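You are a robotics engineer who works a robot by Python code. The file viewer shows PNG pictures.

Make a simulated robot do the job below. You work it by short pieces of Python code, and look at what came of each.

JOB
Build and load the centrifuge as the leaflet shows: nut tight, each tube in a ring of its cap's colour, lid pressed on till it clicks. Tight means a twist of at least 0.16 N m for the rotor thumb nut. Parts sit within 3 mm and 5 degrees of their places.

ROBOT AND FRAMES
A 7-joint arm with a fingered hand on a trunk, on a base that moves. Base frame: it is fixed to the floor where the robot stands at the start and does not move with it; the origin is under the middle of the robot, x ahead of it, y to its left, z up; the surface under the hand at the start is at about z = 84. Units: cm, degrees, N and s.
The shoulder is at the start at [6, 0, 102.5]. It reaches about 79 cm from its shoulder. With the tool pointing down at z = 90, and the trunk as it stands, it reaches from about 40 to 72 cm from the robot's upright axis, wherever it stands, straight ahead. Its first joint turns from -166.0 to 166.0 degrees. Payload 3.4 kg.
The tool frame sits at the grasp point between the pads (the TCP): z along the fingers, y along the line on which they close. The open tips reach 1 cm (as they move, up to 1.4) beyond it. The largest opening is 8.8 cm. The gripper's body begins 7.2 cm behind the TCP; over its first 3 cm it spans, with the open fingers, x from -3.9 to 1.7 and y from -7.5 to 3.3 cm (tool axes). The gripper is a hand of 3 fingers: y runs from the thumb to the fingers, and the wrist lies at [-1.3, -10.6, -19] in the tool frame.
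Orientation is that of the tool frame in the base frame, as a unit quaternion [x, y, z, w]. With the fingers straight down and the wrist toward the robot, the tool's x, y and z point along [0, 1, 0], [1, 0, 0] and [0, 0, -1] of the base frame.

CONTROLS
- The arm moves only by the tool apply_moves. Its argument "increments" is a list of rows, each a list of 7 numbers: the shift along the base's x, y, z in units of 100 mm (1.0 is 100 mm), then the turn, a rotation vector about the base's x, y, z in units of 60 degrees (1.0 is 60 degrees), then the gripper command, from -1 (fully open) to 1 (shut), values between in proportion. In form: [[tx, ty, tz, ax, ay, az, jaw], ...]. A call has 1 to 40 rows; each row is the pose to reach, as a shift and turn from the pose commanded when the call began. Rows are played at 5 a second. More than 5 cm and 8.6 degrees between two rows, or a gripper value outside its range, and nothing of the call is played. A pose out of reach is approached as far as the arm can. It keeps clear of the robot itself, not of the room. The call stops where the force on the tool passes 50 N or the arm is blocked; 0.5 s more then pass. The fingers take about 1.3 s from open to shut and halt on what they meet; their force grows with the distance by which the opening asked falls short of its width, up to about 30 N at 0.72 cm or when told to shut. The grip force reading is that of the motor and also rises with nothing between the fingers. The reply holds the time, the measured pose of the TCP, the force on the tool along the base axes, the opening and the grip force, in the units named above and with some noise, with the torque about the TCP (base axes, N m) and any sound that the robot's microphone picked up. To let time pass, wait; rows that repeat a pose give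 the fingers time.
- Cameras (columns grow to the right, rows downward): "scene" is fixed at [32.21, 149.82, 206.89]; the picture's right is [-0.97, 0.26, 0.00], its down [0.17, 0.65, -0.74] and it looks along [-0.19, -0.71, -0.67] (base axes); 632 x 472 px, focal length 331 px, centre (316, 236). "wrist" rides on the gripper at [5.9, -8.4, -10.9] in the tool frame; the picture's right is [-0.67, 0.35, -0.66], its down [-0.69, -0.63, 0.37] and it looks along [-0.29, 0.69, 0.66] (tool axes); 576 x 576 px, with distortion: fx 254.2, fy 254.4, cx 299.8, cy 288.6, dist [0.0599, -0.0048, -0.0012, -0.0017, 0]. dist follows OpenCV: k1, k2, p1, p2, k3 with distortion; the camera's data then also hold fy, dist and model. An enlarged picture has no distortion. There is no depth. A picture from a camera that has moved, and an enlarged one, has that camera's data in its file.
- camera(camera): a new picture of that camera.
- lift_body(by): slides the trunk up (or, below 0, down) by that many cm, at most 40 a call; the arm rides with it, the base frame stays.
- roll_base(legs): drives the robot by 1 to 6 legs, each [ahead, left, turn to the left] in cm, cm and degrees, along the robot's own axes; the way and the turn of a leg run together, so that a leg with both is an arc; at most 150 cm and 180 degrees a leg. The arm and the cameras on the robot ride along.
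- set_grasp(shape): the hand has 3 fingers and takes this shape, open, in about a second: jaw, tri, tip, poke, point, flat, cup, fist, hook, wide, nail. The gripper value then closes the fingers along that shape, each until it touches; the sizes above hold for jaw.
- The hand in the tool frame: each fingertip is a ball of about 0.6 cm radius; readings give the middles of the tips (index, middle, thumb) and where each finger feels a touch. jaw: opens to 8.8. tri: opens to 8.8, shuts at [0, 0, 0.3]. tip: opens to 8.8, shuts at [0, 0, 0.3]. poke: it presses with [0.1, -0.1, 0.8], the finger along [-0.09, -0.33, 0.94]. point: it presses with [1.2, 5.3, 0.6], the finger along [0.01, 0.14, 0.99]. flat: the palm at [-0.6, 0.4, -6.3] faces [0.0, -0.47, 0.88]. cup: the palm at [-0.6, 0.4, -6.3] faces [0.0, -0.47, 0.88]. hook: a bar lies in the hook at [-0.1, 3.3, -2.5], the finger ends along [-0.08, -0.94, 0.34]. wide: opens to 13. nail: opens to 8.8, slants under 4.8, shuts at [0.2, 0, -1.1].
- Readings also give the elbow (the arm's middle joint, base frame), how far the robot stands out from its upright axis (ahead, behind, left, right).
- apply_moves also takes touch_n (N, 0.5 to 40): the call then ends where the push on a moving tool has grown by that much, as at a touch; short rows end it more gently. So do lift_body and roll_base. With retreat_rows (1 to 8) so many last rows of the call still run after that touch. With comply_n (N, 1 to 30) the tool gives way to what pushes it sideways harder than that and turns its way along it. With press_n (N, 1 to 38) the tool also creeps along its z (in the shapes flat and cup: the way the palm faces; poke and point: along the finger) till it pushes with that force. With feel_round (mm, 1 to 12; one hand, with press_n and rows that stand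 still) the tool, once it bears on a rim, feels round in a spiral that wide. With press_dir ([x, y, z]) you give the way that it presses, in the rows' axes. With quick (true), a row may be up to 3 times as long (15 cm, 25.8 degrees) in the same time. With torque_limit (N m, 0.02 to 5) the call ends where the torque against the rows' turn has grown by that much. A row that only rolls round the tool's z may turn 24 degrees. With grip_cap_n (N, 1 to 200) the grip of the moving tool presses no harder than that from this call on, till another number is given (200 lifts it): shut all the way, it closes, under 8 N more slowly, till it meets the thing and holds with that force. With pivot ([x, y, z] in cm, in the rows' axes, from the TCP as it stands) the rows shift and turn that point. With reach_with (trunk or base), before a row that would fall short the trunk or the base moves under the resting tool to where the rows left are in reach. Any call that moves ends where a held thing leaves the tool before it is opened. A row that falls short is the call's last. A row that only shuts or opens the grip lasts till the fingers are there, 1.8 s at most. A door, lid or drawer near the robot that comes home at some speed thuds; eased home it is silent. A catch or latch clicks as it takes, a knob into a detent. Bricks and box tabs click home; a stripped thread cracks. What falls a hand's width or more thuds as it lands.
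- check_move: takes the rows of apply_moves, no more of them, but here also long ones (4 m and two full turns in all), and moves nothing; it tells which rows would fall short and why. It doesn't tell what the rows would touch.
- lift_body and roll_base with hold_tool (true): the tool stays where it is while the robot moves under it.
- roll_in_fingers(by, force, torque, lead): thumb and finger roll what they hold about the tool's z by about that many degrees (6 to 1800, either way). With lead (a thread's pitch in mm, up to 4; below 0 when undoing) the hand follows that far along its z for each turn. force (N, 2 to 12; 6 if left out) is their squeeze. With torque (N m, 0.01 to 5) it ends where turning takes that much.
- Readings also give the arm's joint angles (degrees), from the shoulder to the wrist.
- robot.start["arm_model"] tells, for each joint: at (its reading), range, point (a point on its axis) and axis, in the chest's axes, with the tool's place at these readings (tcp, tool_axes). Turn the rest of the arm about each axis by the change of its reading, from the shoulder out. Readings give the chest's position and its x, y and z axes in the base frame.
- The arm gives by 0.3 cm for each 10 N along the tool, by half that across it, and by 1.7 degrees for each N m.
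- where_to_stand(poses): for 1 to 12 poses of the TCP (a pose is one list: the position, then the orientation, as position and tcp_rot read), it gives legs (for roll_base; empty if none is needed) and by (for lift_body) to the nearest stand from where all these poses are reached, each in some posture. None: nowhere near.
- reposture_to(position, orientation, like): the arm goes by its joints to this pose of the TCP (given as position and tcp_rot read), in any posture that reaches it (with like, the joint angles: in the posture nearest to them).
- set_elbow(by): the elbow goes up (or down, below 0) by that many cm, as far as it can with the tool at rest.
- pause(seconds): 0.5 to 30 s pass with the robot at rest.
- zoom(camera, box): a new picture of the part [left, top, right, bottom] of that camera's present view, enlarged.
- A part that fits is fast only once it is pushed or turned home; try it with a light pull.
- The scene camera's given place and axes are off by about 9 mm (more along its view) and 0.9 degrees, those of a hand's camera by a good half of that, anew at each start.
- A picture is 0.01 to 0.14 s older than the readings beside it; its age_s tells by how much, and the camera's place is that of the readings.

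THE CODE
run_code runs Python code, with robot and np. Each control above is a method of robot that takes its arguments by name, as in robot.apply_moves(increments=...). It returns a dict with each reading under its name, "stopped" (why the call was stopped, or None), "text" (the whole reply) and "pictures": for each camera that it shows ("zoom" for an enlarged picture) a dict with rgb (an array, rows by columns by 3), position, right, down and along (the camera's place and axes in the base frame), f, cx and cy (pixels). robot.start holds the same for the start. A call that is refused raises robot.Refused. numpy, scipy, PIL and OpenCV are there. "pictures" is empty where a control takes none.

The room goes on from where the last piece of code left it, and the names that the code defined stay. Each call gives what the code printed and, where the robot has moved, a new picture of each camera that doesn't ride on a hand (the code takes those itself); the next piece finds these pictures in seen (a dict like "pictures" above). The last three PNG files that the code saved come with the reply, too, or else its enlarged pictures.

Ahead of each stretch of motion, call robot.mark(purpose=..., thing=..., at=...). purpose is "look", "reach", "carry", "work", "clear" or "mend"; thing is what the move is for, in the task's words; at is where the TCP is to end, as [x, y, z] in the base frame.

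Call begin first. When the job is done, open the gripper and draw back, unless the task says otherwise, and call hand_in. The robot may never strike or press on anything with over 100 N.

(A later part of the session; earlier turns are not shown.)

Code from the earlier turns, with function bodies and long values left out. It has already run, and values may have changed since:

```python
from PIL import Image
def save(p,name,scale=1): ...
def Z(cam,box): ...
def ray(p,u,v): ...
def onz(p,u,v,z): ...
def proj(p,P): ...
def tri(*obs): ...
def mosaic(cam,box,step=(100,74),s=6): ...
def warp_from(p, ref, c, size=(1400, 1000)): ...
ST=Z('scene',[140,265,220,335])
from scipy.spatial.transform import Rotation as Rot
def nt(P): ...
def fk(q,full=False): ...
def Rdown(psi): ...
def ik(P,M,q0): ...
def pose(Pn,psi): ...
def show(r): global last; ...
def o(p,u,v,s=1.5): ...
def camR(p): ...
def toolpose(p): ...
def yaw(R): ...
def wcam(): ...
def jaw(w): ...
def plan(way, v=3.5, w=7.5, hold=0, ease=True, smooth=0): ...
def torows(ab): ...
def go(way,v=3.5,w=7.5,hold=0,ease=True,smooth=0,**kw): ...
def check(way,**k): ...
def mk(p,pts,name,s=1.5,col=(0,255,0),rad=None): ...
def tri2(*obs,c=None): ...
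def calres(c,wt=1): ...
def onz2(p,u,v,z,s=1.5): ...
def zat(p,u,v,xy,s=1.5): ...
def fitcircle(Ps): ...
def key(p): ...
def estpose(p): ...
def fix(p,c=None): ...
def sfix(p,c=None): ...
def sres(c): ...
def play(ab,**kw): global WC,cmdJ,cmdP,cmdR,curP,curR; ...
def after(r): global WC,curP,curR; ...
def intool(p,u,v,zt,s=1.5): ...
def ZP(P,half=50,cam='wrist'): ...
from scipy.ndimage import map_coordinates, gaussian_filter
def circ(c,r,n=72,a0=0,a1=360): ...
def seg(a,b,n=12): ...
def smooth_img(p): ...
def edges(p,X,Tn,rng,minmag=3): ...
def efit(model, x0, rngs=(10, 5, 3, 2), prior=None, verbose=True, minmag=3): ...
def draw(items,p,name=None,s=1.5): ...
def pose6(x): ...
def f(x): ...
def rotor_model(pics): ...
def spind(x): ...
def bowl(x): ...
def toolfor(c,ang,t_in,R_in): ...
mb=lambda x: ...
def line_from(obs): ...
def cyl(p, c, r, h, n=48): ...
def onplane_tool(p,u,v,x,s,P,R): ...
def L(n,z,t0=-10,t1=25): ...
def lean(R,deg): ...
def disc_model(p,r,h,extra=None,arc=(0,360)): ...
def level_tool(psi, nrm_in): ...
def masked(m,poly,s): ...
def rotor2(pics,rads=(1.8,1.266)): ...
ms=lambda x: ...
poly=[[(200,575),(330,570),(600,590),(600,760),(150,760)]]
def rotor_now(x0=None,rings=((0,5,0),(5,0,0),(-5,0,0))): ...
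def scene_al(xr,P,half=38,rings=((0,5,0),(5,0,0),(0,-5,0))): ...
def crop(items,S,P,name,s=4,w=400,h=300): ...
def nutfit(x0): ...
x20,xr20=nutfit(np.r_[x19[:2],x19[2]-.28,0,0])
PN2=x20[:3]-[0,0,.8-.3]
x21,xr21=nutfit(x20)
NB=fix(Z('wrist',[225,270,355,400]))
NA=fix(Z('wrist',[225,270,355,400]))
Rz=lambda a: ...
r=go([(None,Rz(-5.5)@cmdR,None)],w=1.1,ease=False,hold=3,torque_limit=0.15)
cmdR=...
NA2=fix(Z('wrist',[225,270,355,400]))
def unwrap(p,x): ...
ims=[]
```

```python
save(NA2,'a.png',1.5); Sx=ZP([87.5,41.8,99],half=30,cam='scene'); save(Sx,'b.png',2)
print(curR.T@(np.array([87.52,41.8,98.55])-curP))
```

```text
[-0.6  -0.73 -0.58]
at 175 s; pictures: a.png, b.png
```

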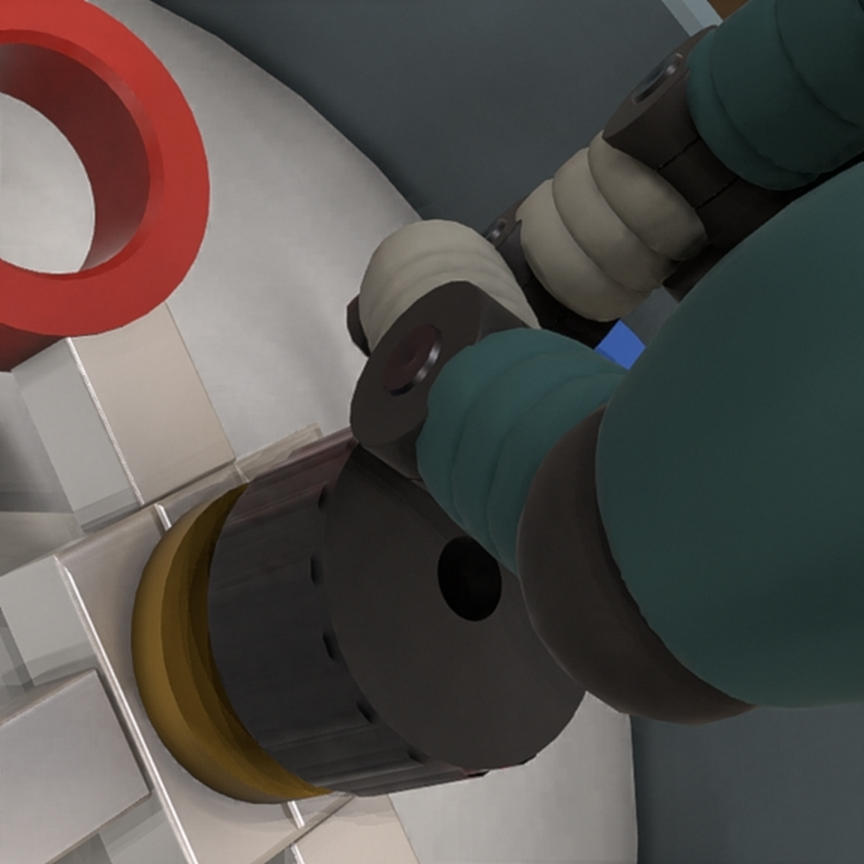

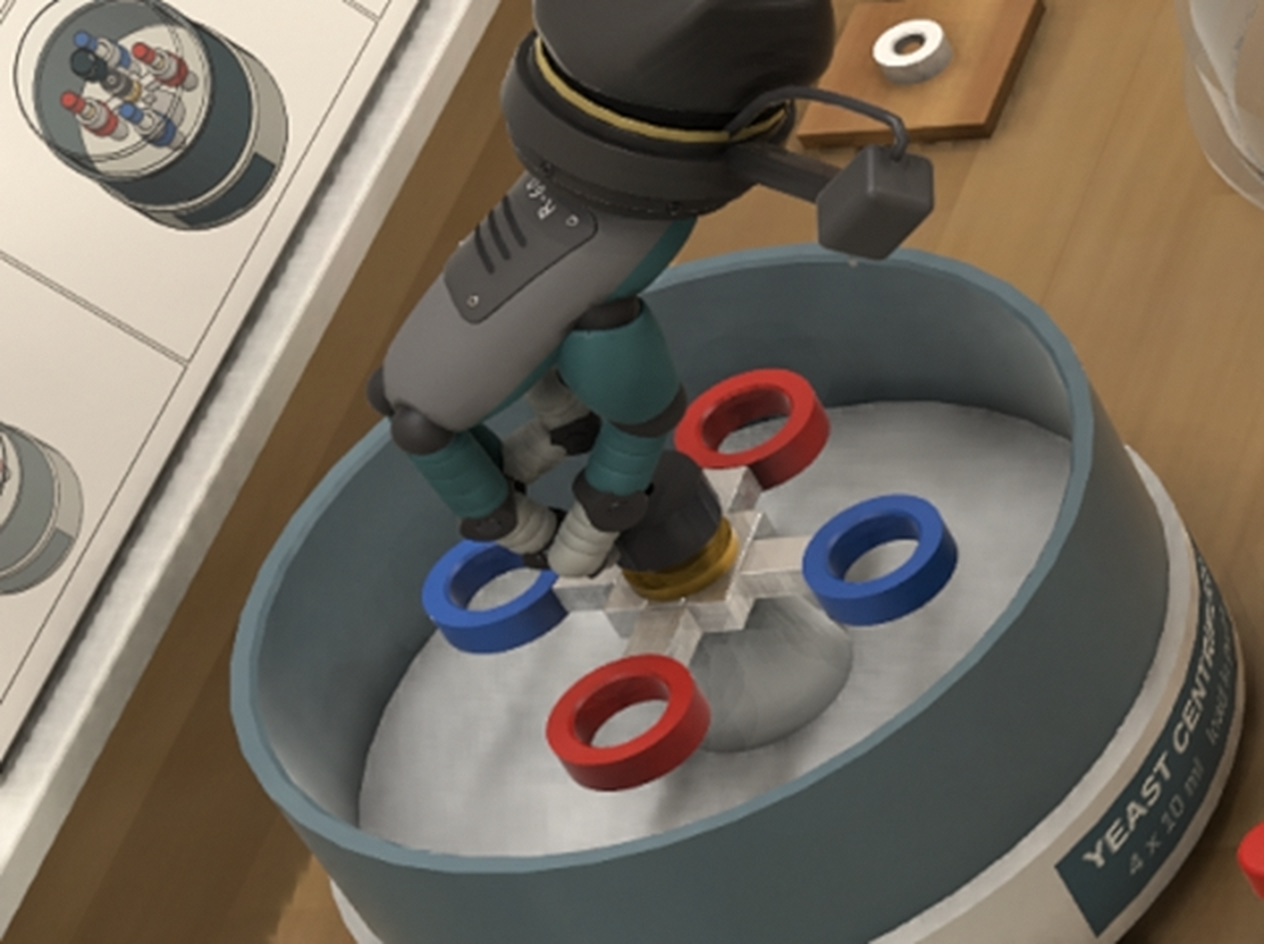

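```python
cmdP=curP.copy(); cmdR=curR.copy()
robot.mark(purpose='mend',thing='rotor thumb nut',at=[87.6,41.8,100.8])
P0=cmdP.copy()
ab=[(P0+[.15,.15,.1],cmdR,jaw(.6)),(P0+[.25,.3,.6],cmdR,jaw(.8)),(P0+[.25,.35,1.4],cmdR,jaw(.9)),(P0+[.15,.2,2.2],cmdR,jaw(1.2)),(P0+[-.1,-.2,2.7],Rdown(22),jaw(2.4)),(P0+[-.4,-.6,2.8],Rdown(28),jaw(3.8))]
r=play(ab,grip_cap_n=5)
r=robot.set_grasp(shape='jaw'); cmdJ=-1; after(r)
Np=fix(ZP([87.5,41.8,98],half=55)); mw=disc_model(Np,1.448,1.584,.335)
x22=efit(mw,x21,rngs=(10,6,4,2),minmag=2); draw(mw(x22),Np,'a.png')
xr22,pics=rotor_now(); print(x22[:3]-xr22[:3])
```

```text
{'stopped': None, 'time_s': 176.8, 'position': [87.14, 41.78, 100.98], 'tcp_rot': [0.514, 0.858, 0.001, 0.002], 'ft_force': [0.3, -0.7, -0.3], 'torque': [0.03, -0.02, 0.01], 'grip_width': 3.67, 'gripper_force': 0.0, 'fingertips': [[0.03, 2.55, 0.27], [-0.67, -0.25, -3.97], [-0.03, -2.61, 0.23]], 'joint angles': [-25.9, 28.7, 10.4, 74.9, -1.4, 39.8, -6.1]}
{"joints allow a turn about the tool's z of": [80.0, -60.0]}
est [ 87.2   41.82 100.99] yaw 28.12 tilt [ 0.19 -0.02] | cmd [ 87.63  42.   100.79] 28.00
{'stopped': None, 'time_s': 177.7, 'position': [87.16, 41.76, 100.98], 'tcp_rot': [0.514, 0.858, 0.001, 0.002], 'ft_force': [0.1, -1.0, -0.3], 'torque': [0.0, 0.02, -0.02], 'grip_width': 7.94, 'gripper_force': 0.2, 'fingertips': [[0.48, 4.9, 0.21], [-0.93, 4.41, 0.38], [0.05, -4.9, 0.15]], 'joint angles': [-25.8, 28.7, 10.4, 74.9, -1.4, 39.8, -6.1]}
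est [ 87.22  41.79 100.99] yaw 28.07 tilt [ 0.17 -0.01] | cmd [ 87.63  42.   100.79] 28.00
fit [87.493 41.759 98.585 -0.084  0.244] n 110 med 0.01
fit [87.528 41.717 95.619 -0.065  0.088 79.163] n 283 med 0.22
[-0.04  0.04  2.97]
at 178 s; pictures: scene, a.png
```

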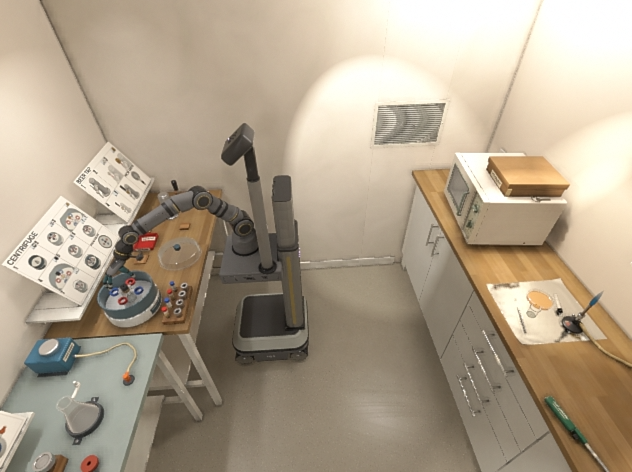

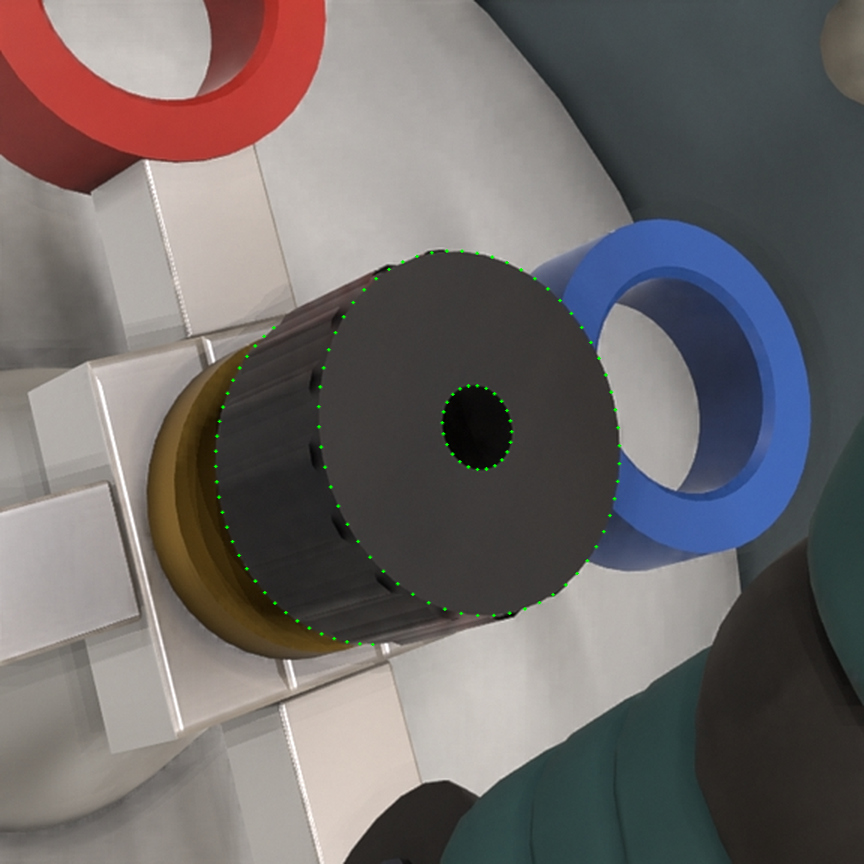

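```python
cmdP=curP.copy(); cmdR=curR.copy()
Rg=Rdown(36); Pg=x22[:3]-[0,0,.85]-Rg@np.array([-.15,-.12,.28])
robot.mark(purpose='work',thing='rotor thumb nut',at=[float(x) for x in Pg])
r=go([(Pg+[0,0,1.5],34,jaw(5.6)),(Pg,36,jaw(4.4))],v=.8,w=3)
r=go([(None,None,1.0)],hold=3,grip_cap_n=22)
NB=fix(Z('wrist',[225,270,355,400]))
r=go([(None,36-30,None)],w=1.2,ease=False,torque_limit=0.24)
cmdR=curR.copy()
NA=fix(Z('wrist',[225,270,355,400]))
ims=[]
for p in (Np,NB,NA):
    q=fix(p)
    mw=masked(lambda x:disc_model(q,1.448,1.584,.335)(np.r_[x,0,0]),poly,1.5)
    x=efit(mw,x22[:3],rngs=(12,6,4,2),minmag=2); ims.append(unwrap(q,x))
Image.fromarray(np.vstack(ims)).resize((1120,360)).save('a.png'); save(NA,'b.png',1.5)
```

```text
{'stopped': None, 'time_s': 179.6, 'position': [87.6, 41.96, 97.96], 'tcp_rot': [0.455, 0.89, -0.001, -0.001], 'ft_force': [-0.2, -0.2, 0.9], 'torque': [0.01, 0.01, 0.03], 'grip_width': 4.16, 'gripper_force': 0.0, 'fingertips': [[0.46, 2.66, 0.29], [-0.91, 2.73, 0.33], [-0.04, -2.59, 0.3]], 'joint angles': [-21.0, 32.6, 15.5, 75.2, 2.4, 37.6, -17.8]}
{"joints allow a turn about the tool's z of": [90.0, -50.0]}
est [87.55 41.97 97.94] yaw 35.78 tilt [-0.16 -0.16] | cmd [87.5  41.95 98.02] 36.00
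{'stopped': None, 'time_s': 181.6, 'position': [87.57, 41.97, 97.94], 'tcp_rot': [0.455, 0.89, -0.002, -0.001], 'ft_force': [-1.3, 0.6, 0.6], 'torque': [-0.01, -0.01, 0.0], 'grip_width': 2.19, 'gripper_force': 15.6, 'fingertips': [[0.5, 1.53, 0.27], [-1.04, 1.51, 0.26], [0.1, -1.97, 0.19]], 'joint angles': [-21.0, 32.6, 15.4, 75.2, 2.4, 37.6, -17.8]}
{'mean force': [-0.14, 0.19, 0.08], 'touch': [[0.46, 1.19, 0.29], [-0.95, 1.15, 0.27], [0.07, -1.54, 0.21]], "joints allow a turn about the tool's z of": [90.0, -50.0]}
est [87.53 41.96 97.93] yaw 35.76 tilt [-0.18 -0.21] | cmd [87.5  41.95 98.02] 36.00
{'stopped': 'stopped in row 16: the torque grew by the amount asked; the commanded pose is now the measured one', 'time_s': 186.4, 'position': [87.57, 42.0, 97.97], 'tcp_rot': [0.585, 0.811, -0.001, -0.001], 'ft_force': [-0.5, 1.5, -0.4], 'torque': [0.04, 0.0, 0.23], 'grip_width': 1.89, 'gripper_force': 22.2, 'fingertips': [[0.61, 1.41, 0.27], [-1.04, 1.51, 0.26], [-0.12, -1.71, 0.21]], 'joint angles': [-33.7, 30.0, 2.3, 78.0, -6.9, 35.4, 9.2]}
{'touch': [[0.5, 1.04, 0.35], [-0.92, 1.23, 0.29], [-0.08, -1.4, 0.21]], "joints allow a turn about the tool's z of": [70.0, -70.0], 'stopped in row 16': 'the torque grew by the amount asked; the commanded pose is now the measured one'}
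est [87.53 42.08 97.98] yaw 18.34 tilt [-0.14 -0.01] | cmd [87.5  41.95 98.02] 6.00
fit [87.496 41.758 98.579] n 90 med 0.21
fit [87.505 41.751 98.591] n 74 med 0.21
fit [87.502 41.857 98.617] n 73 med 0.19
at 186 s; pictures: scene, a.png, b.png
```

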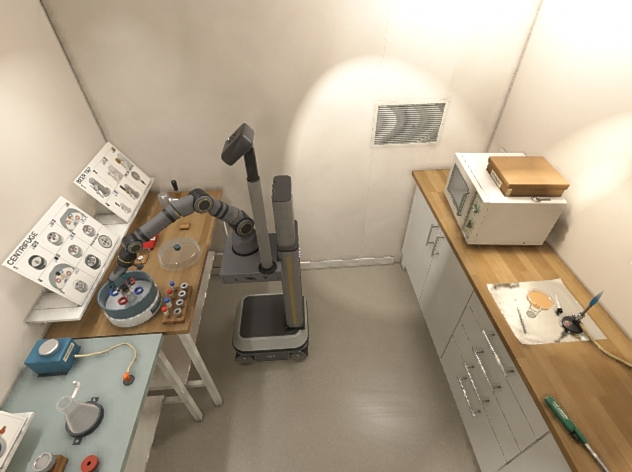

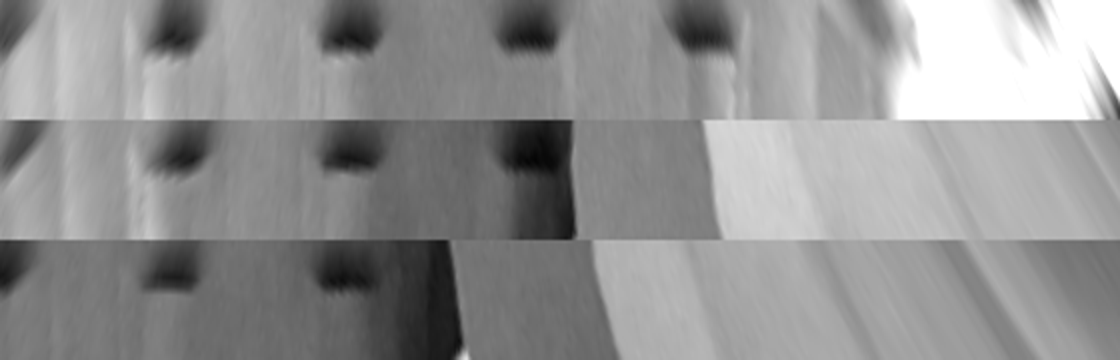

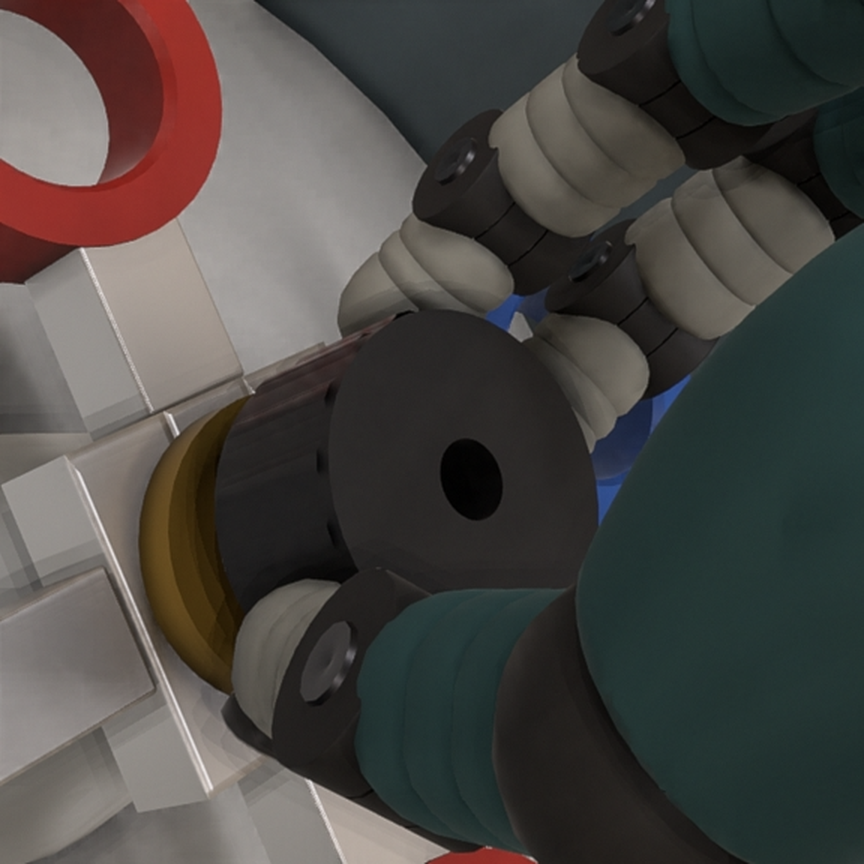

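```python
STf=fix(ZP([68,50,88],half=36,cam='scene')); STf['position']=STf['position']+0.11*STf['right']+0.13*STf['down']
STo=fix(ST); STo['position']=STo['position']+0.11*STo['right']+0.13*STo['down']
cb=onz2(STo,411,808,84.05,2); print('rack corner',cb,zat(STo,390,768,cb,2)); cb2=onz2(STo,697,783,84.05,2); print(cb2,zat(STo,679,744,cb2,2))
zr=zat(STo,390,768,cb,2)[0]
BK=[];TB=[]
for h,t in [((716,333),(690,275)),((688,444),(660,386)),((657,559),(628,500)),((626,682),(596,622))]:
    H=onz2(STo,*h,zr,2); z,e=zat(STo,*t,H,2); print('bucket',H,z,e); BK.append(np.r_[H[:2],z])
for h,t in [((571,346),(523,239)),((540,457),(490,349)),((506,574),(456,465)),((472,695),(418,588))]:
    H=onz2(STo,*h,zr,2); z,e=zat(STo,*t,H,2); print('tube',H,z,e); TB.append(np.r_[H[:2],z])
save(STf,'a.png',2.5)
```

```text
rack corner [75.15 55.12 84.05] (np.float64(86.24658983276353), np.float64(0.04615004528807963))
[66.37 56.72 84.05] (np.float64(86.20267702130286), np.float64(0.0314913414790089))
bucket [65.35 39.93 86.25] 89.36485124334631 0.02060500850368319
bucket [66.22 44.58 86.25] 89.39380216418276 0.04522199542858968
bucket [67.13 49.16 86.25] 89.4488068497695 0.02529956080301467
bucket [68.   53.85 86.25] 89.5051614882537 0.002260910335750339
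tube [70.15 39.11 86.25] 91.86656135028532 0.06810698613916746
tube [71.   43.74 86.25] 91.92075606937495 0.08341645540095818
tube [71.89 48.39 86.25] 91.9347996404971 0.15656392559327514
tube [72.74 52.98 86.25] 91.91126739676322 0.09266650874358127
at 186 s; pictures: a.png
```

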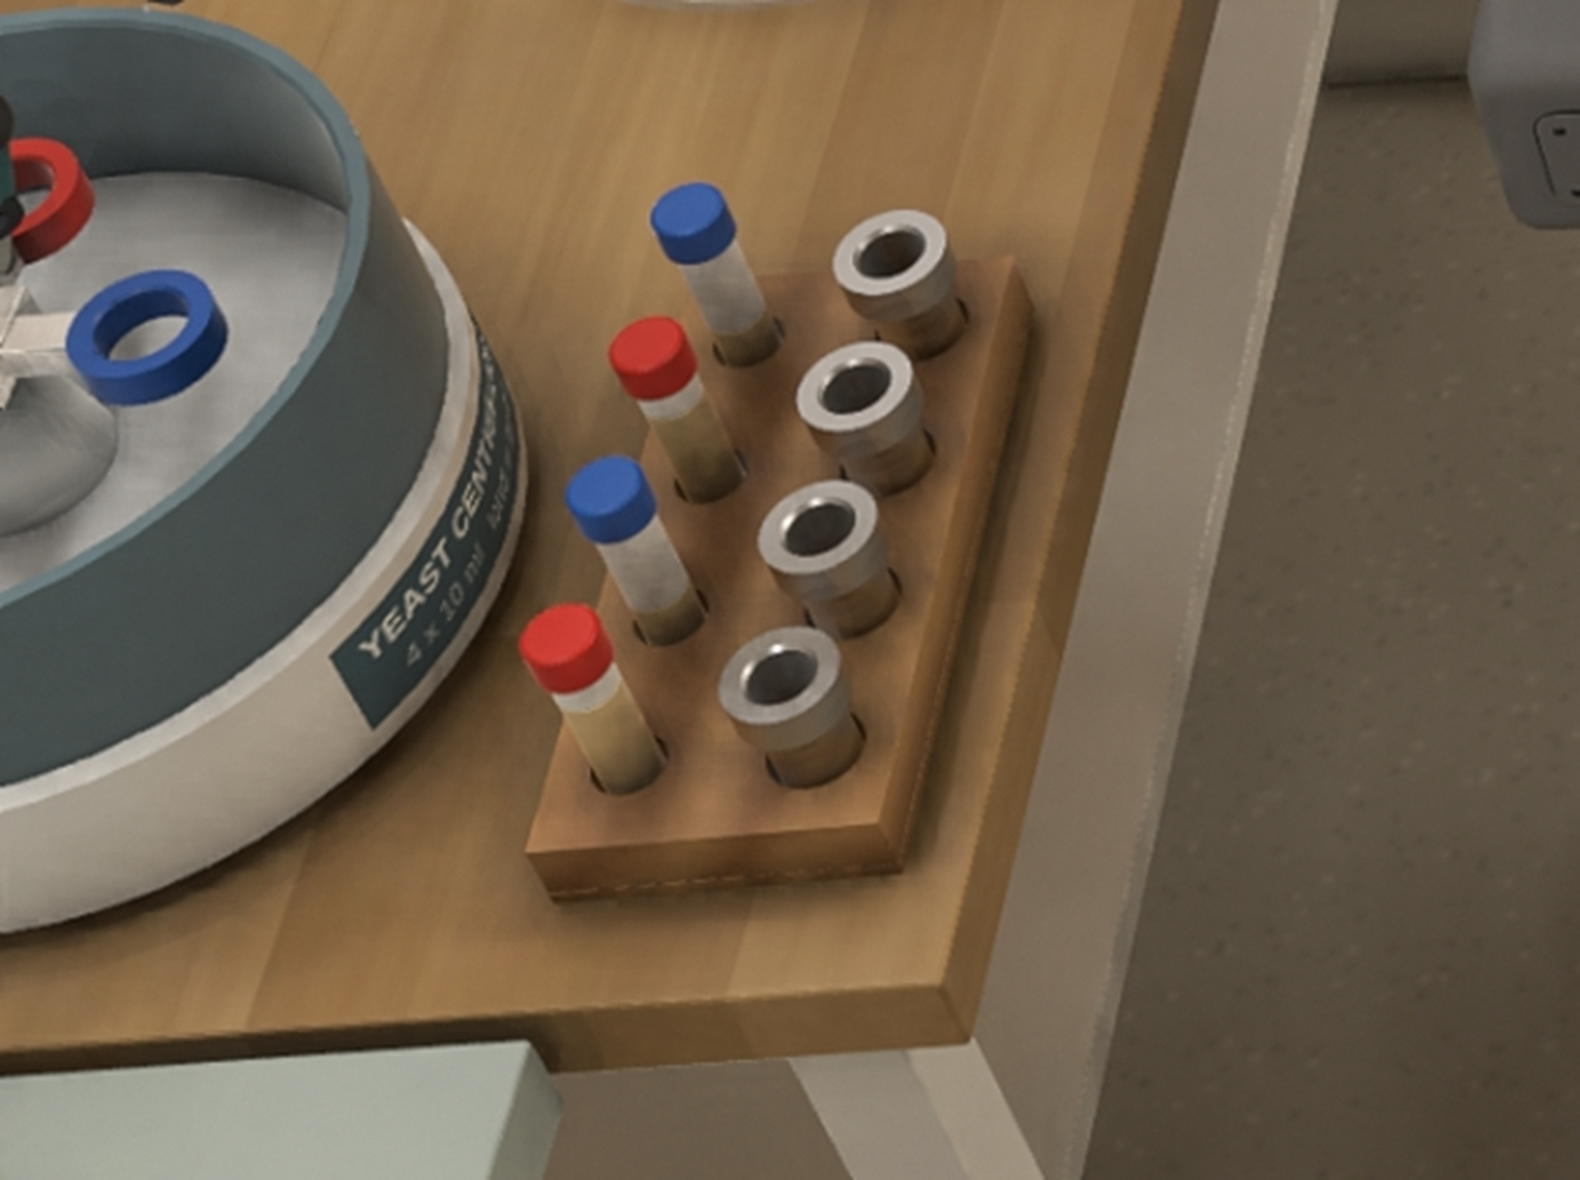

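```python
cmdP=curP.copy(); cmdR=curR.copy()
B0=BK[0].copy(); B0[2]=89.42
Pa=B0+[0.1,0.2,4.6]
way=[(cmdP+[0,0,3],22,None),(cmdP+[-9,-.8,4],28,None),(Pa+[1,0,4],34,None),(Pa,34,None)]
j0=cmdJ; cmdJ=jaw(4.3); check(way+[(Pa-[0,0,4.9],None,None)],smooth=1); cmdJ=j0
```

```text
every row is in reach
fingertips at the last pose, as now bent (base frame): [[66.3, 41.3, 88.8], [67.3, 40.0, 88.8], [64.0, 39.0, 88.9]]
at 186 s; pictures: scene
```

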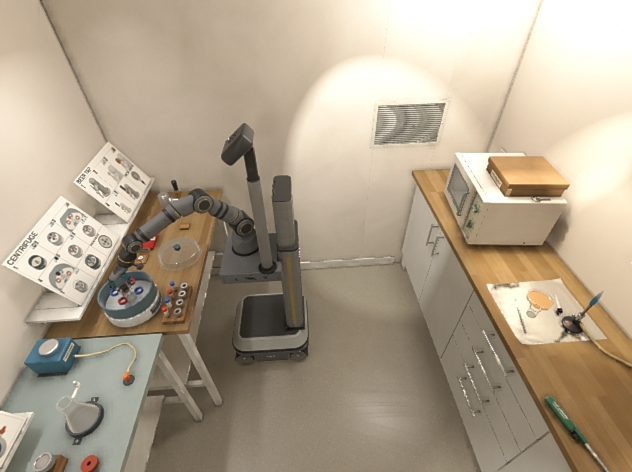

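```python
robot.mark(purpose='clear',thing='rotor thumb nut',at=[float(x) for x in cmdP+[0,0,3]])
r=go([(None,None,jaw(4.3))])
robot.mark(purpose='reach',thing='bucket',at=[float(x) for x in B0-[0,0,.3]])
r=go(way,smooth=1,v=3.2)
W23=WC; save(W23,'w.png',1.5)
RK=fix(Z('wrist',[110,210,330,430])); save(RK,'a.png',2)
for b in BK+TB: print(proj(RK,b)*2)
```

```text
{'stopped': None, 'time_s': 187.8, 'position': [87.57, 41.99, 98.01], 'tcp_rot': [0.587, 0.809, 0.0, 0.0], 'ft_force': [0.0, 0.3, -0.2], 'torque': [-0.01, 0.02, -0.01], 'grip_width': 4.21, 'gripper_force': 0.1, 'fingertips': [[0.6, 2.77, 0.33], [-0.88, 2.87, 0.26], [-0.05, -2.8, 0.28]], 'joint angles': [-34.0, 30.0, 2.1, 77.9, -7.2, 35.5, 9.8]}
{'mean force': [-0.06, 0.76, -0.58], "joints allow a turn about the tool's z of": [70.0, -70.0]}
est [87.52 41.98 97.98] yaw 18.02 tilt [-0.07 -0.05] | cmd [87.53 42.08 97.98] 18.34
{'stopped': None, 'time_s': 190.5, 'position': [65.49, 40.06, 94.02], 'tcp_rot': [0.471, 0.882, -0.002, 0.0], 'ft_force': [-0.2, -0.4, 0.0], 'torque': [0.01, -0.02, -0.02], 'grip_width': 4.25, 'gripper_force': 0.0, 'fingertips': [[0.6, 2.77, 0.33], [-0.88, 2.87, 0.26], [-0.05, -2.8, 0.28]], 'joint angles': [-31.1, -9.0, 12.7, 135.3, 10.1, 17.0, -10.4]}
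{"joints allow a turn about the tool's z of": [0.0, 0.0]}
est [65.41 40.08 93.99] yaw 33.83 tilt [-0.14 -0.2 ] | cmd [65.45 40.13 94.02] 34.00
[[690.9  781.15]]
[[633.46 434.98]]
[[588.89 136.66]]
[[ 544.84 -131.91]]
[[1079.34  689.38]]
[[1003.43  379.33]]
[[936.38 105.65]]
[[ 874.71 -133.05]]
at 191 s; pictures: scene, w.png, a.png
```

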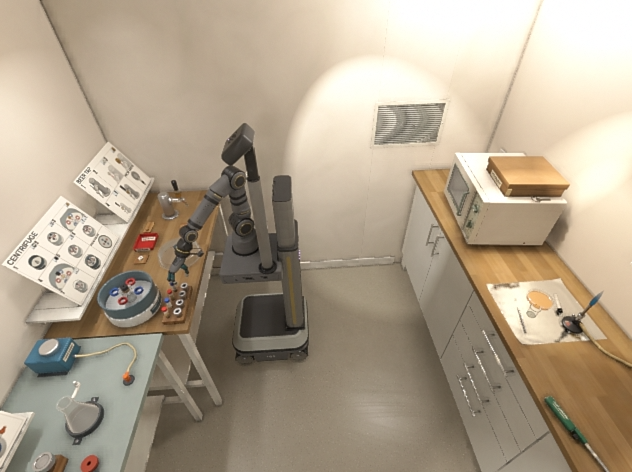

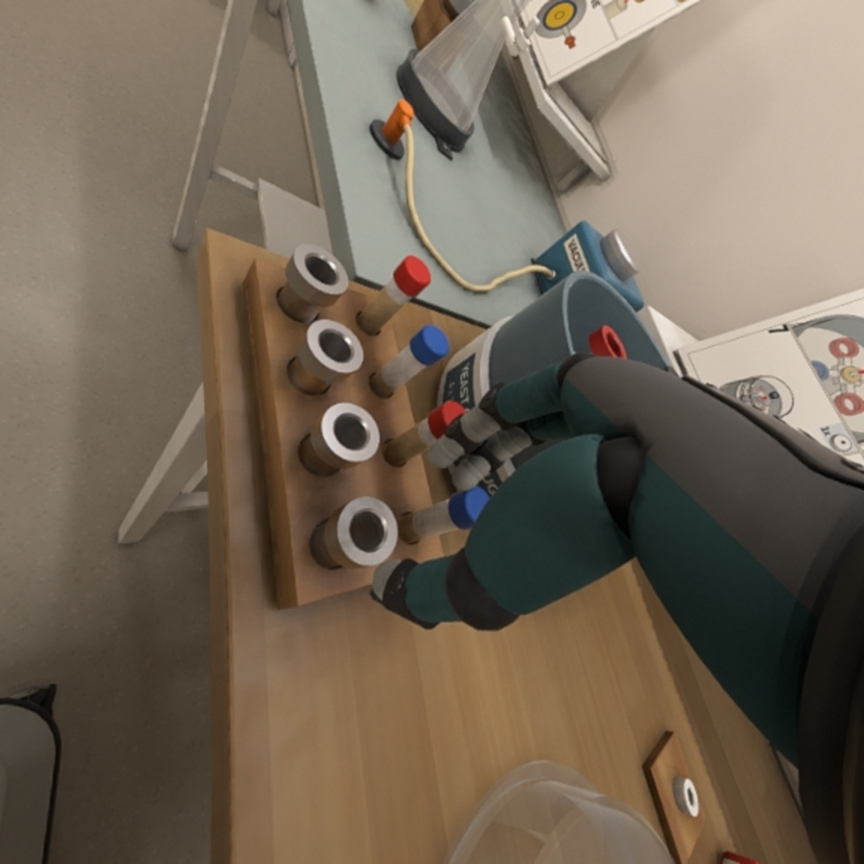

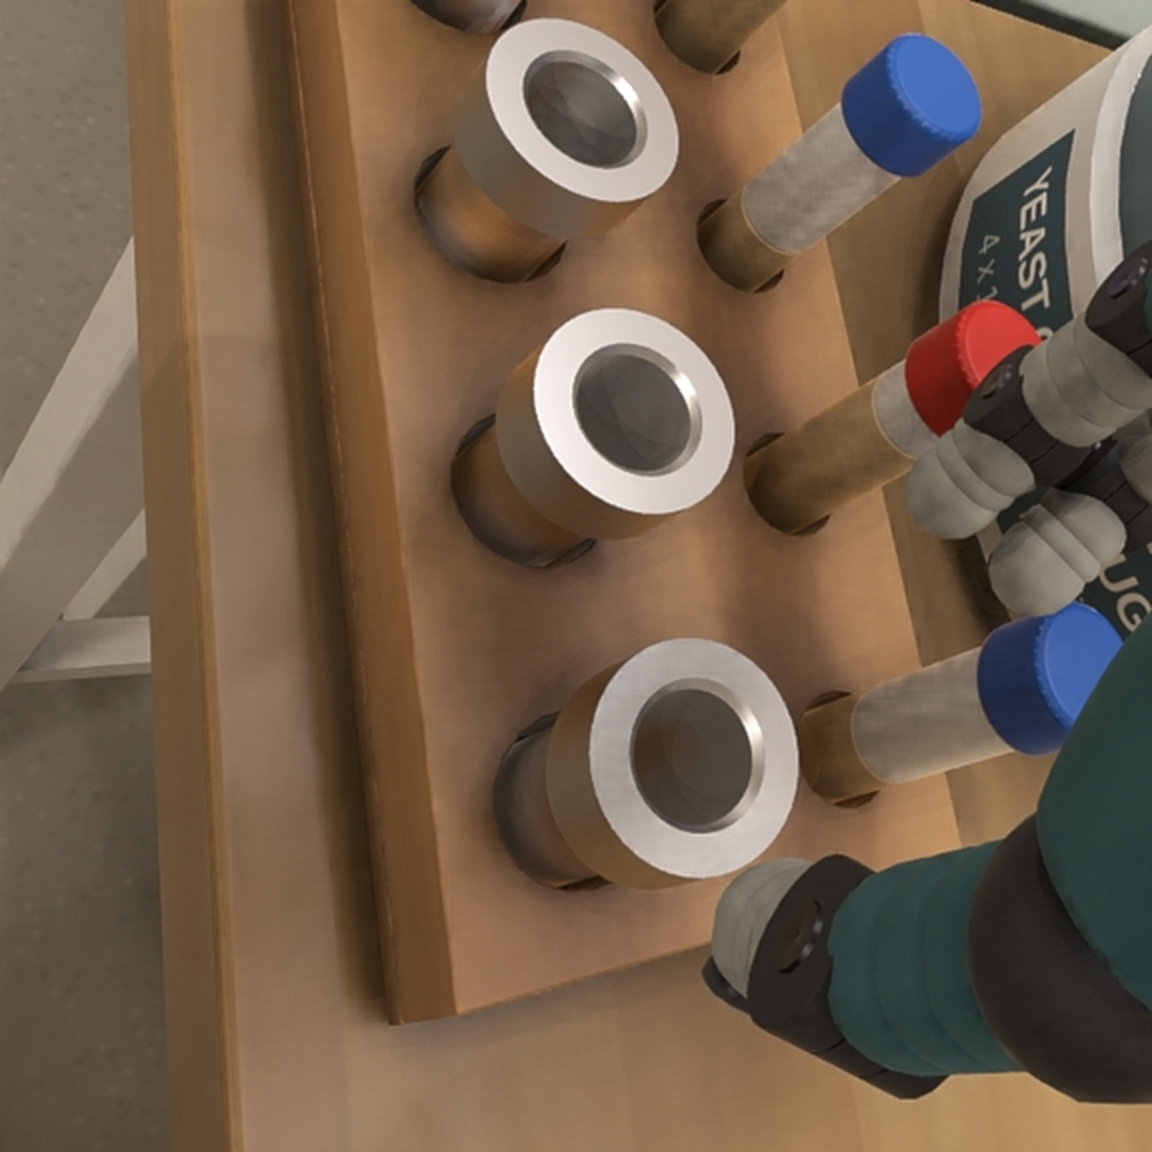

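```python
def adj(p):
    q=dict(p); return q
wpx=[(RK,699,756,2),(RK,637,410,2),(RK,583,110,2),(W23,321,268,1.5)]
spx=[(690,275),(660,386),(628,500),(596,622)]
BKf=[];BP=[]
for i in range(4):
    p,u,v,s=wpx[i]; X,e=tri((fix(p),(u+.5)/s,(v+.5)/s),(STo,spx[i][0]/2+.25,spx[i][1]/2+.25)); print(X,e)
    Zp=fix(ZP(X,half=48)); BP.append(Zp)
    m=lambda x:[(Zp,*circ(x[:3],x[3],60)),(Zp,*circ(x[:3],x[4],40)),(STo,*circ(x[:3],x[3],60))]
    x=efit(m,[*X,1.5,.97],rngs=(6,4,2)); BKf.append(x)
Zp=BP[1]; x=BKf[1]
xh=efit(lambda h:cyl(Zp,x[:3],x[3],h[0])[1:],[1.05],rngs=(8,4,2))
tw=[(RK,1084,668,2),(RK,1003,358,2),(RK,931,90,2),(W23,418,272,1.5)]; ts=[(523,239),(490,349),(456,465),(418,588)]
TBf=[]
for i in range(4):
    p,u,v,s=tw[i]; X,e=tri((fix(p),(u+.5)/s,(v+.5)/s),(STo,ts[i][0]/2+.25,ts[i][1]/2+.25)); print('tube',X,e); TBf.append(X)
Zt=fix(ZP(TBf[2]-[0,0,2],half=48))
draw(cyl(Zp,x[:3],x[3],xh[0])+[circ(x[:3]-[0,0,3.2],1.1,40)[0]],Zp,'a.png')
draw(cyl(Zt,TBf[2],.95,1.2)+[circ(TBf[2]-[0,0,4],.75,40)[0]],Zt,'b.png')
```

```text
[65.33 40.2  89.69] [0.05, 0.05]
fit [65.378 40.21  89.724  1.501  0.978] n 160 med 0.01
[66.19 44.84 89.68] [0.02, 0.02]
fit [66.215 44.833 89.734  1.5    0.976] n 159 med 0.01
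[67.04 49.43 89.73] [0.04, 0.04]
fit [67.052 49.448 89.741  1.498  0.975] n 160 med 0.02
[67.89 54.08 89.75] [0.04, 0.04]
fit [67.898 54.064 89.736  1.496  0.975] n 160 med 0.24
fit [1.198] n 24 med 0.01
tube [69.99 39.39 92.21] [0.03, 0.03]
tube [70.82 43.98 92.22] [0.0, 0.0]
tube [71.67 48.53 92.15] [0.01, 0.01]
tube [72.6  53.08 92.09] [0.01, 0.01]
at 191 s; pictures: a.png, b.png
```

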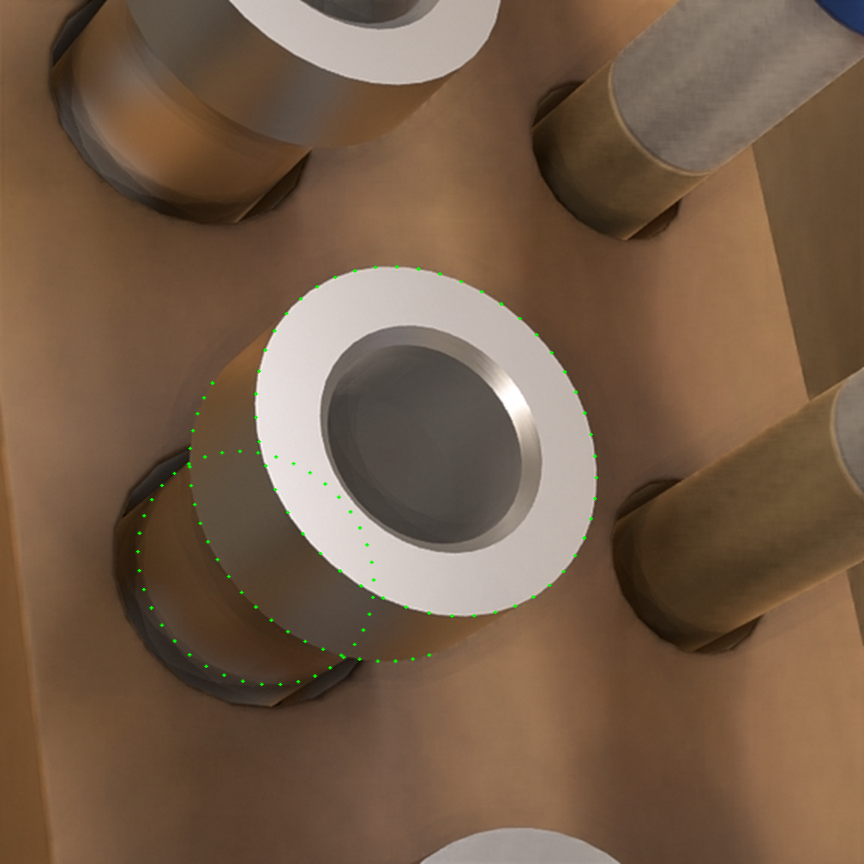

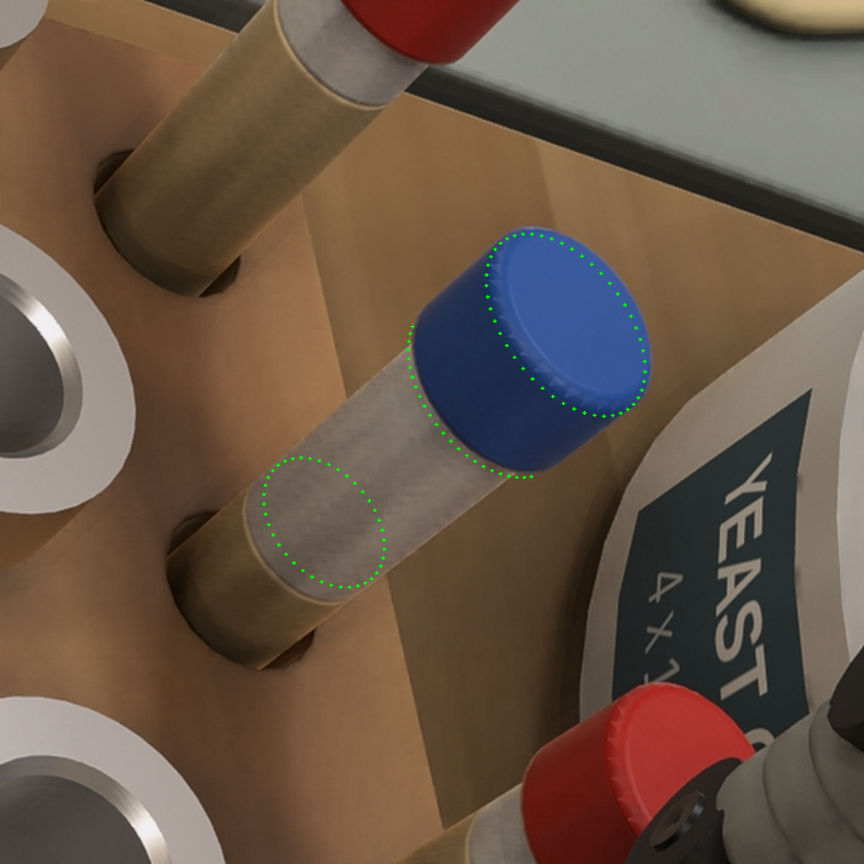

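```python
def grasp_pose(top,psi,depth,off=(-.18,-.13)):
    return np.array(top[:3])-[0,0,depth]-Rdown(psi)@np.array([off[0],off[1],.28])
Pg=grasp_pose(BKf[0],34,.47); cmdP=curP.copy()
robot.mark(purpose='reach',thing='bucket',at=[float(x) for x in Pg])
r=go([(Pg,34,None)],v=1.3)
def bucket_model(p,body=True):
    def m(x):
        R=Rot.from_euler('xy',x[3:5],degrees=True).as_matrix(); c=np.array(x[:3]); cam=R.T@(p['position']-c); a=np.degrees(np.arctan2(cam[1],cam[0]))
        cs=[circ([0,0,0],1.5,60),circ([0,0,0],.976,48),circ([0,0,-1.2],1.5,30,a-70,a+70)]
        if body:
            b=np.degrees(np.arccos(1.1/np.hypot(cam[0],cam[1])))
            for sg in (-1,1):
                e=1.1*np.array([np.cos(np.radians(a+sg*b)),np.sin(np.radians(a+sg*b)),0]); cs.append(seg(e-[0,0,2.5],e-[0,0,4.6],14))
        return [(p,X@R.T+c,Tn@R.T) for X,Tn in cs]
    return m
Np=fix(Z('wrist',[215,270,355,410])); mw=bucket_model(Np,False)
x=efit(lambda x:mw(np.r_[x,0,0]),BKf[0][:3],rngs=(14,8,4,2)); print('in tool',curR.T@(x-curP))
r=go([(None,None,1.0)],hold=2,grip_cap_n=9)
Np=fix(Z('wrist',[215,270,355,410])); mw=bucket_model(Np,False)
x=efit(mw,[*x,0,0],rngs=(14,8,4,2)); print('in tool',curR.T@(x[:3]-curP)); draw(mw(x),Np,'a.png')
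```

```text
{'stopped': None, 'time_s': 192.2, 'position': [65.38, 40.28, 89.7], 'tcp_rot': [0.471, 0.882, -0.002, 0.0], 'ft_force': [0.3, -0.3, -0.3], 'torque': [0.02, 0.02, -0.02], 'grip_width': 4.25, 'gripper_force': 0.0, 'fingertips': [[0.6, 2.77, 0.33], [-0.88, 2.87, 0.26], [-0.05, -2.8, 0.28]], 'joint angles': [-30.5, -1.9, 14.4, 138.0, 8.0, 7.1, -8.4]}
{"joints allow a turn about the tool's z of": [0.0, 0.0]}
est [65.41 40.32 89.63] yaw 33.76 tilt [-0.15 -0.17] | cmd [65.39 40.43 89.53] 34.00
fit [65.366 40.162 89.825] n 131 med 0.01
in tool [-0.11 -0.13 -0.19]
{'stopped': None, 'time_s': 193.7, 'position': [65.37, 40.27, 89.72], 'tcp_rot': [0.471, 0.882, -0.002, 0.0], 'ft_force': [0.0, 0.4, 0.1], 'torque': [0.0, 0.01, 0.03], 'grip_width': 2.35, 'gripper_force': 6.7, 'fingertips': [[0.58, 1.71, 0.33], [-1.06, 1.66, 0.2], [0.1, -1.87, 0.26]], 'joint angles': [-30.5, -2.0, 14.3, 138.0, 8.0, 7.2, -8.5]}
{'mean force': [0.07, 0.06, 0.15], 'touch': [[0.28, 1.34, 0.36], [-0.66, 1.35, 0.31], [-0.07, -1.44, 0.12]], "joints allow a turn about the tool's z of": [0.0, 0.0]}
est [65.41 40.3  89.66] yaw 33.77 tilt [-0.14 -0.2 ] | cmd [65.39 40.43 89.53] 34.00
fit [65.428 40.176 89.835 -1.241  0.772] n 112 med 0.21
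in tool [-0.11 -0.06 -0.18]
at 194 s; pictures: scene, a.png
```

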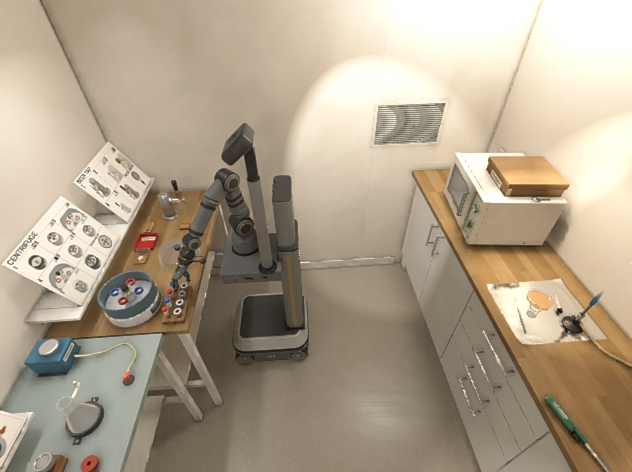

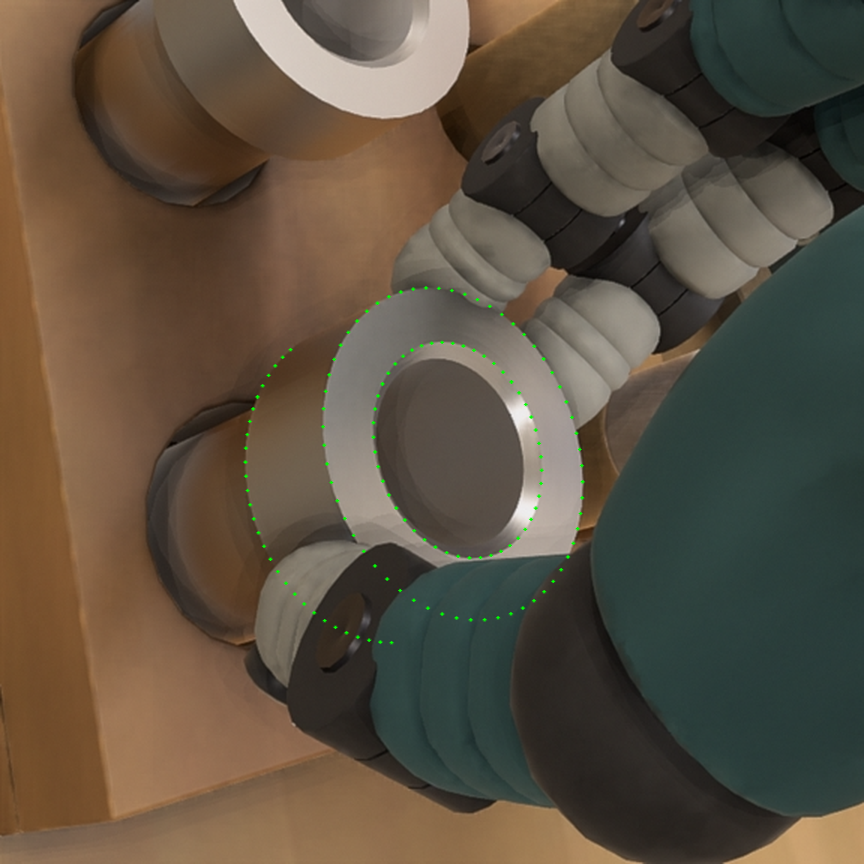

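```python
XR=np.array([87.525,41.74,95.63,0,0,79.15])
RINGS={'farblue':(0,-5,0),'farred':(5,0,0),'nearred':(-5,0,0),'nearblue':(0,5,0)}
def ringc(name,xr=XR):
    t,R=pose6(xr); return t+R@np.array(RINGS[name])
def chain(parts):
    global cmdP,cmdR,cmdJ
    sv=(cmdP,cmdR,cmdJ); ab=[]
    for way,kw in parts:
        ab+=plan(way,**kw); cmdP,cmdR,cmdJ=ab[-1]
    cmdP,cmdR,cmdJ=sv; return ab
def carry(tgt,psi,tin,up,zpass,zhover,extra=()):
    P0=cmdP.copy(); Ph=np.r_[(tgt-Rdown(psi)@tin)[:2],zhover]; u=Ph-P0; u[2]=0; D=np.linalg.norm(u); u/=D
    w1=[(P0+[0,0,up],None,None)]
    w2=[(np.r_[(P0+1.2*u)[:2],zpass-3.5],None,None),(np.r_[(P0+5*u)[:2],zpass],None,None)]+list(extra)+[(np.r_[(Ph-1.5*u)[:2],zpass],psi,None),(Ph,psi,None)]
    ab=[(P0+[0,0,.4],cmdR,cmdJ),(P0+[0,0,1.4],cmdR,cmdJ),(P0+[0,0,up],cmdR,cmdJ)]
    global_sv=None
    return ab+chain_from(ab[-1],w2,v=3.0,smooth=1)
def chain_from(row,way,**kw):
    global cmdP,cmdR,cmdJ
    sv=(cmdP,cmdR,cmdJ); cmdP,cmdR,cmdJ=row; ab=plan(way,**kw); cmdP,cmdR,cmdJ=sv; return ab
tin=curR.T@(x[:3]-curP)
tg_=ringc('farblue'); robot.mark(purpose='carry',thing='bucket',at=[float(tg_[0]),float(tg_[1]),96.65])
ab=carry(tg_,34,tin,3.0,104.8,102.2); print(np.array([a[0] for a in ab]))
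r=play(ab)
save(WC,'w.png',1.5)
polyB=[[(250,545),(420,535),(600,545),(600,700),(230,700)],[(405,270),(560,300),(600,440),(570,430),(520,335),(440,305)]]
def bucketfit(x0):
    Np=fix(Z('wrist',[215,270,355,410])); mw=masked(bucket_model(Np),polyB,1.5)
    x=efit(mw,x0,rngs=(12,8,4,2),minmag=2); print('in tool',curR.T@(x[:3]-curP)); draw(mw(x),Np,'a.png'); return x,Np
xb1,Np=bucketfit([*(curP+curR@tin),0,0])
xr,pics=rotor_now(XR); S=scene_al(xr,tg_+[0,0,2],rings=((0,5,0),(5,0,0)))
crop(bucket_model(S)(xb1)+[circ(ringc('farblue',xr),1.8,30)[0]],S,tg_+[0,0,3],'b.png')
```

```text
[[ 65.39  40.43  89.93]
 [ 65.39  40.43  90.93]
 [ 65.39  40.43  92.53]
 [ 65.62  40.44  94.25]
 [ 65.95  40.44  96.65]
 [ 66.45  40.45  99.33]
 [ 67.5   40.47 101.73]
 [ 69.33  40.5  103.55]
 [ 71.72  40.55 104.54]
 [ 74.38  40.6  104.8 ]
 [ 77.16  40.65 104.8 ]
 [ 79.93  40.7  104.8 ]
 [ 82.7   40.75 104.8 ]
 [ 85.47  40.8  104.8 ]
 [ 88.23  40.85 104.78]
 [ 90.53  40.89 104.32]
 [ 91.81  40.91 103.25]
 [ 92.42  40.92 102.2 ]]
{'stopped': None, 'time_s': 197.8, 'position': [92.49, 40.92, 102.27], 'tcp_rot': [0.471, 0.882, -0.003, -0.001], 'ft_force': [-0.8, 0.0, -0.6], 'torque': [0.02, -0.04, 0.0], 'grip_width': 2.28, 'gripper_force': 8.8, 'fingertips': [[0.51, 1.6, 0.31], [-0.85, 1.74, 0.33], [0.1, -1.87, 0.26]], 'joint angles': [-25.3, 43.7, 7.7, 48.5, 5.8, 52.8, -18.8]}
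{'touch': [[0.29, 1.31, 0.28], [-0.72, 1.24, 0.3], [0.05, -1.53, 0.21]], "joints allow a turn about the tool's z of": [60.0, -20.0]}
est [ 92.52  40.89 102.26] yaw 33.80 tilt [-0.24 -0.22] | cmd [ 92.42  40.92 102.2 ] 34.00
fit [ 92.524  40.734 102.475  -1.32   -0.214] n 96 med 0.21
in tool [-0.13 -0.08 -0.21]
fit [87.544 41.745 95.618 -0.021  0.077 79.135] n 310 med 0.21
fit [-0.114 -0.15 ] n 120 med 0.24
at 198 s; pictures: scene, w.png, a.png, b.png
```

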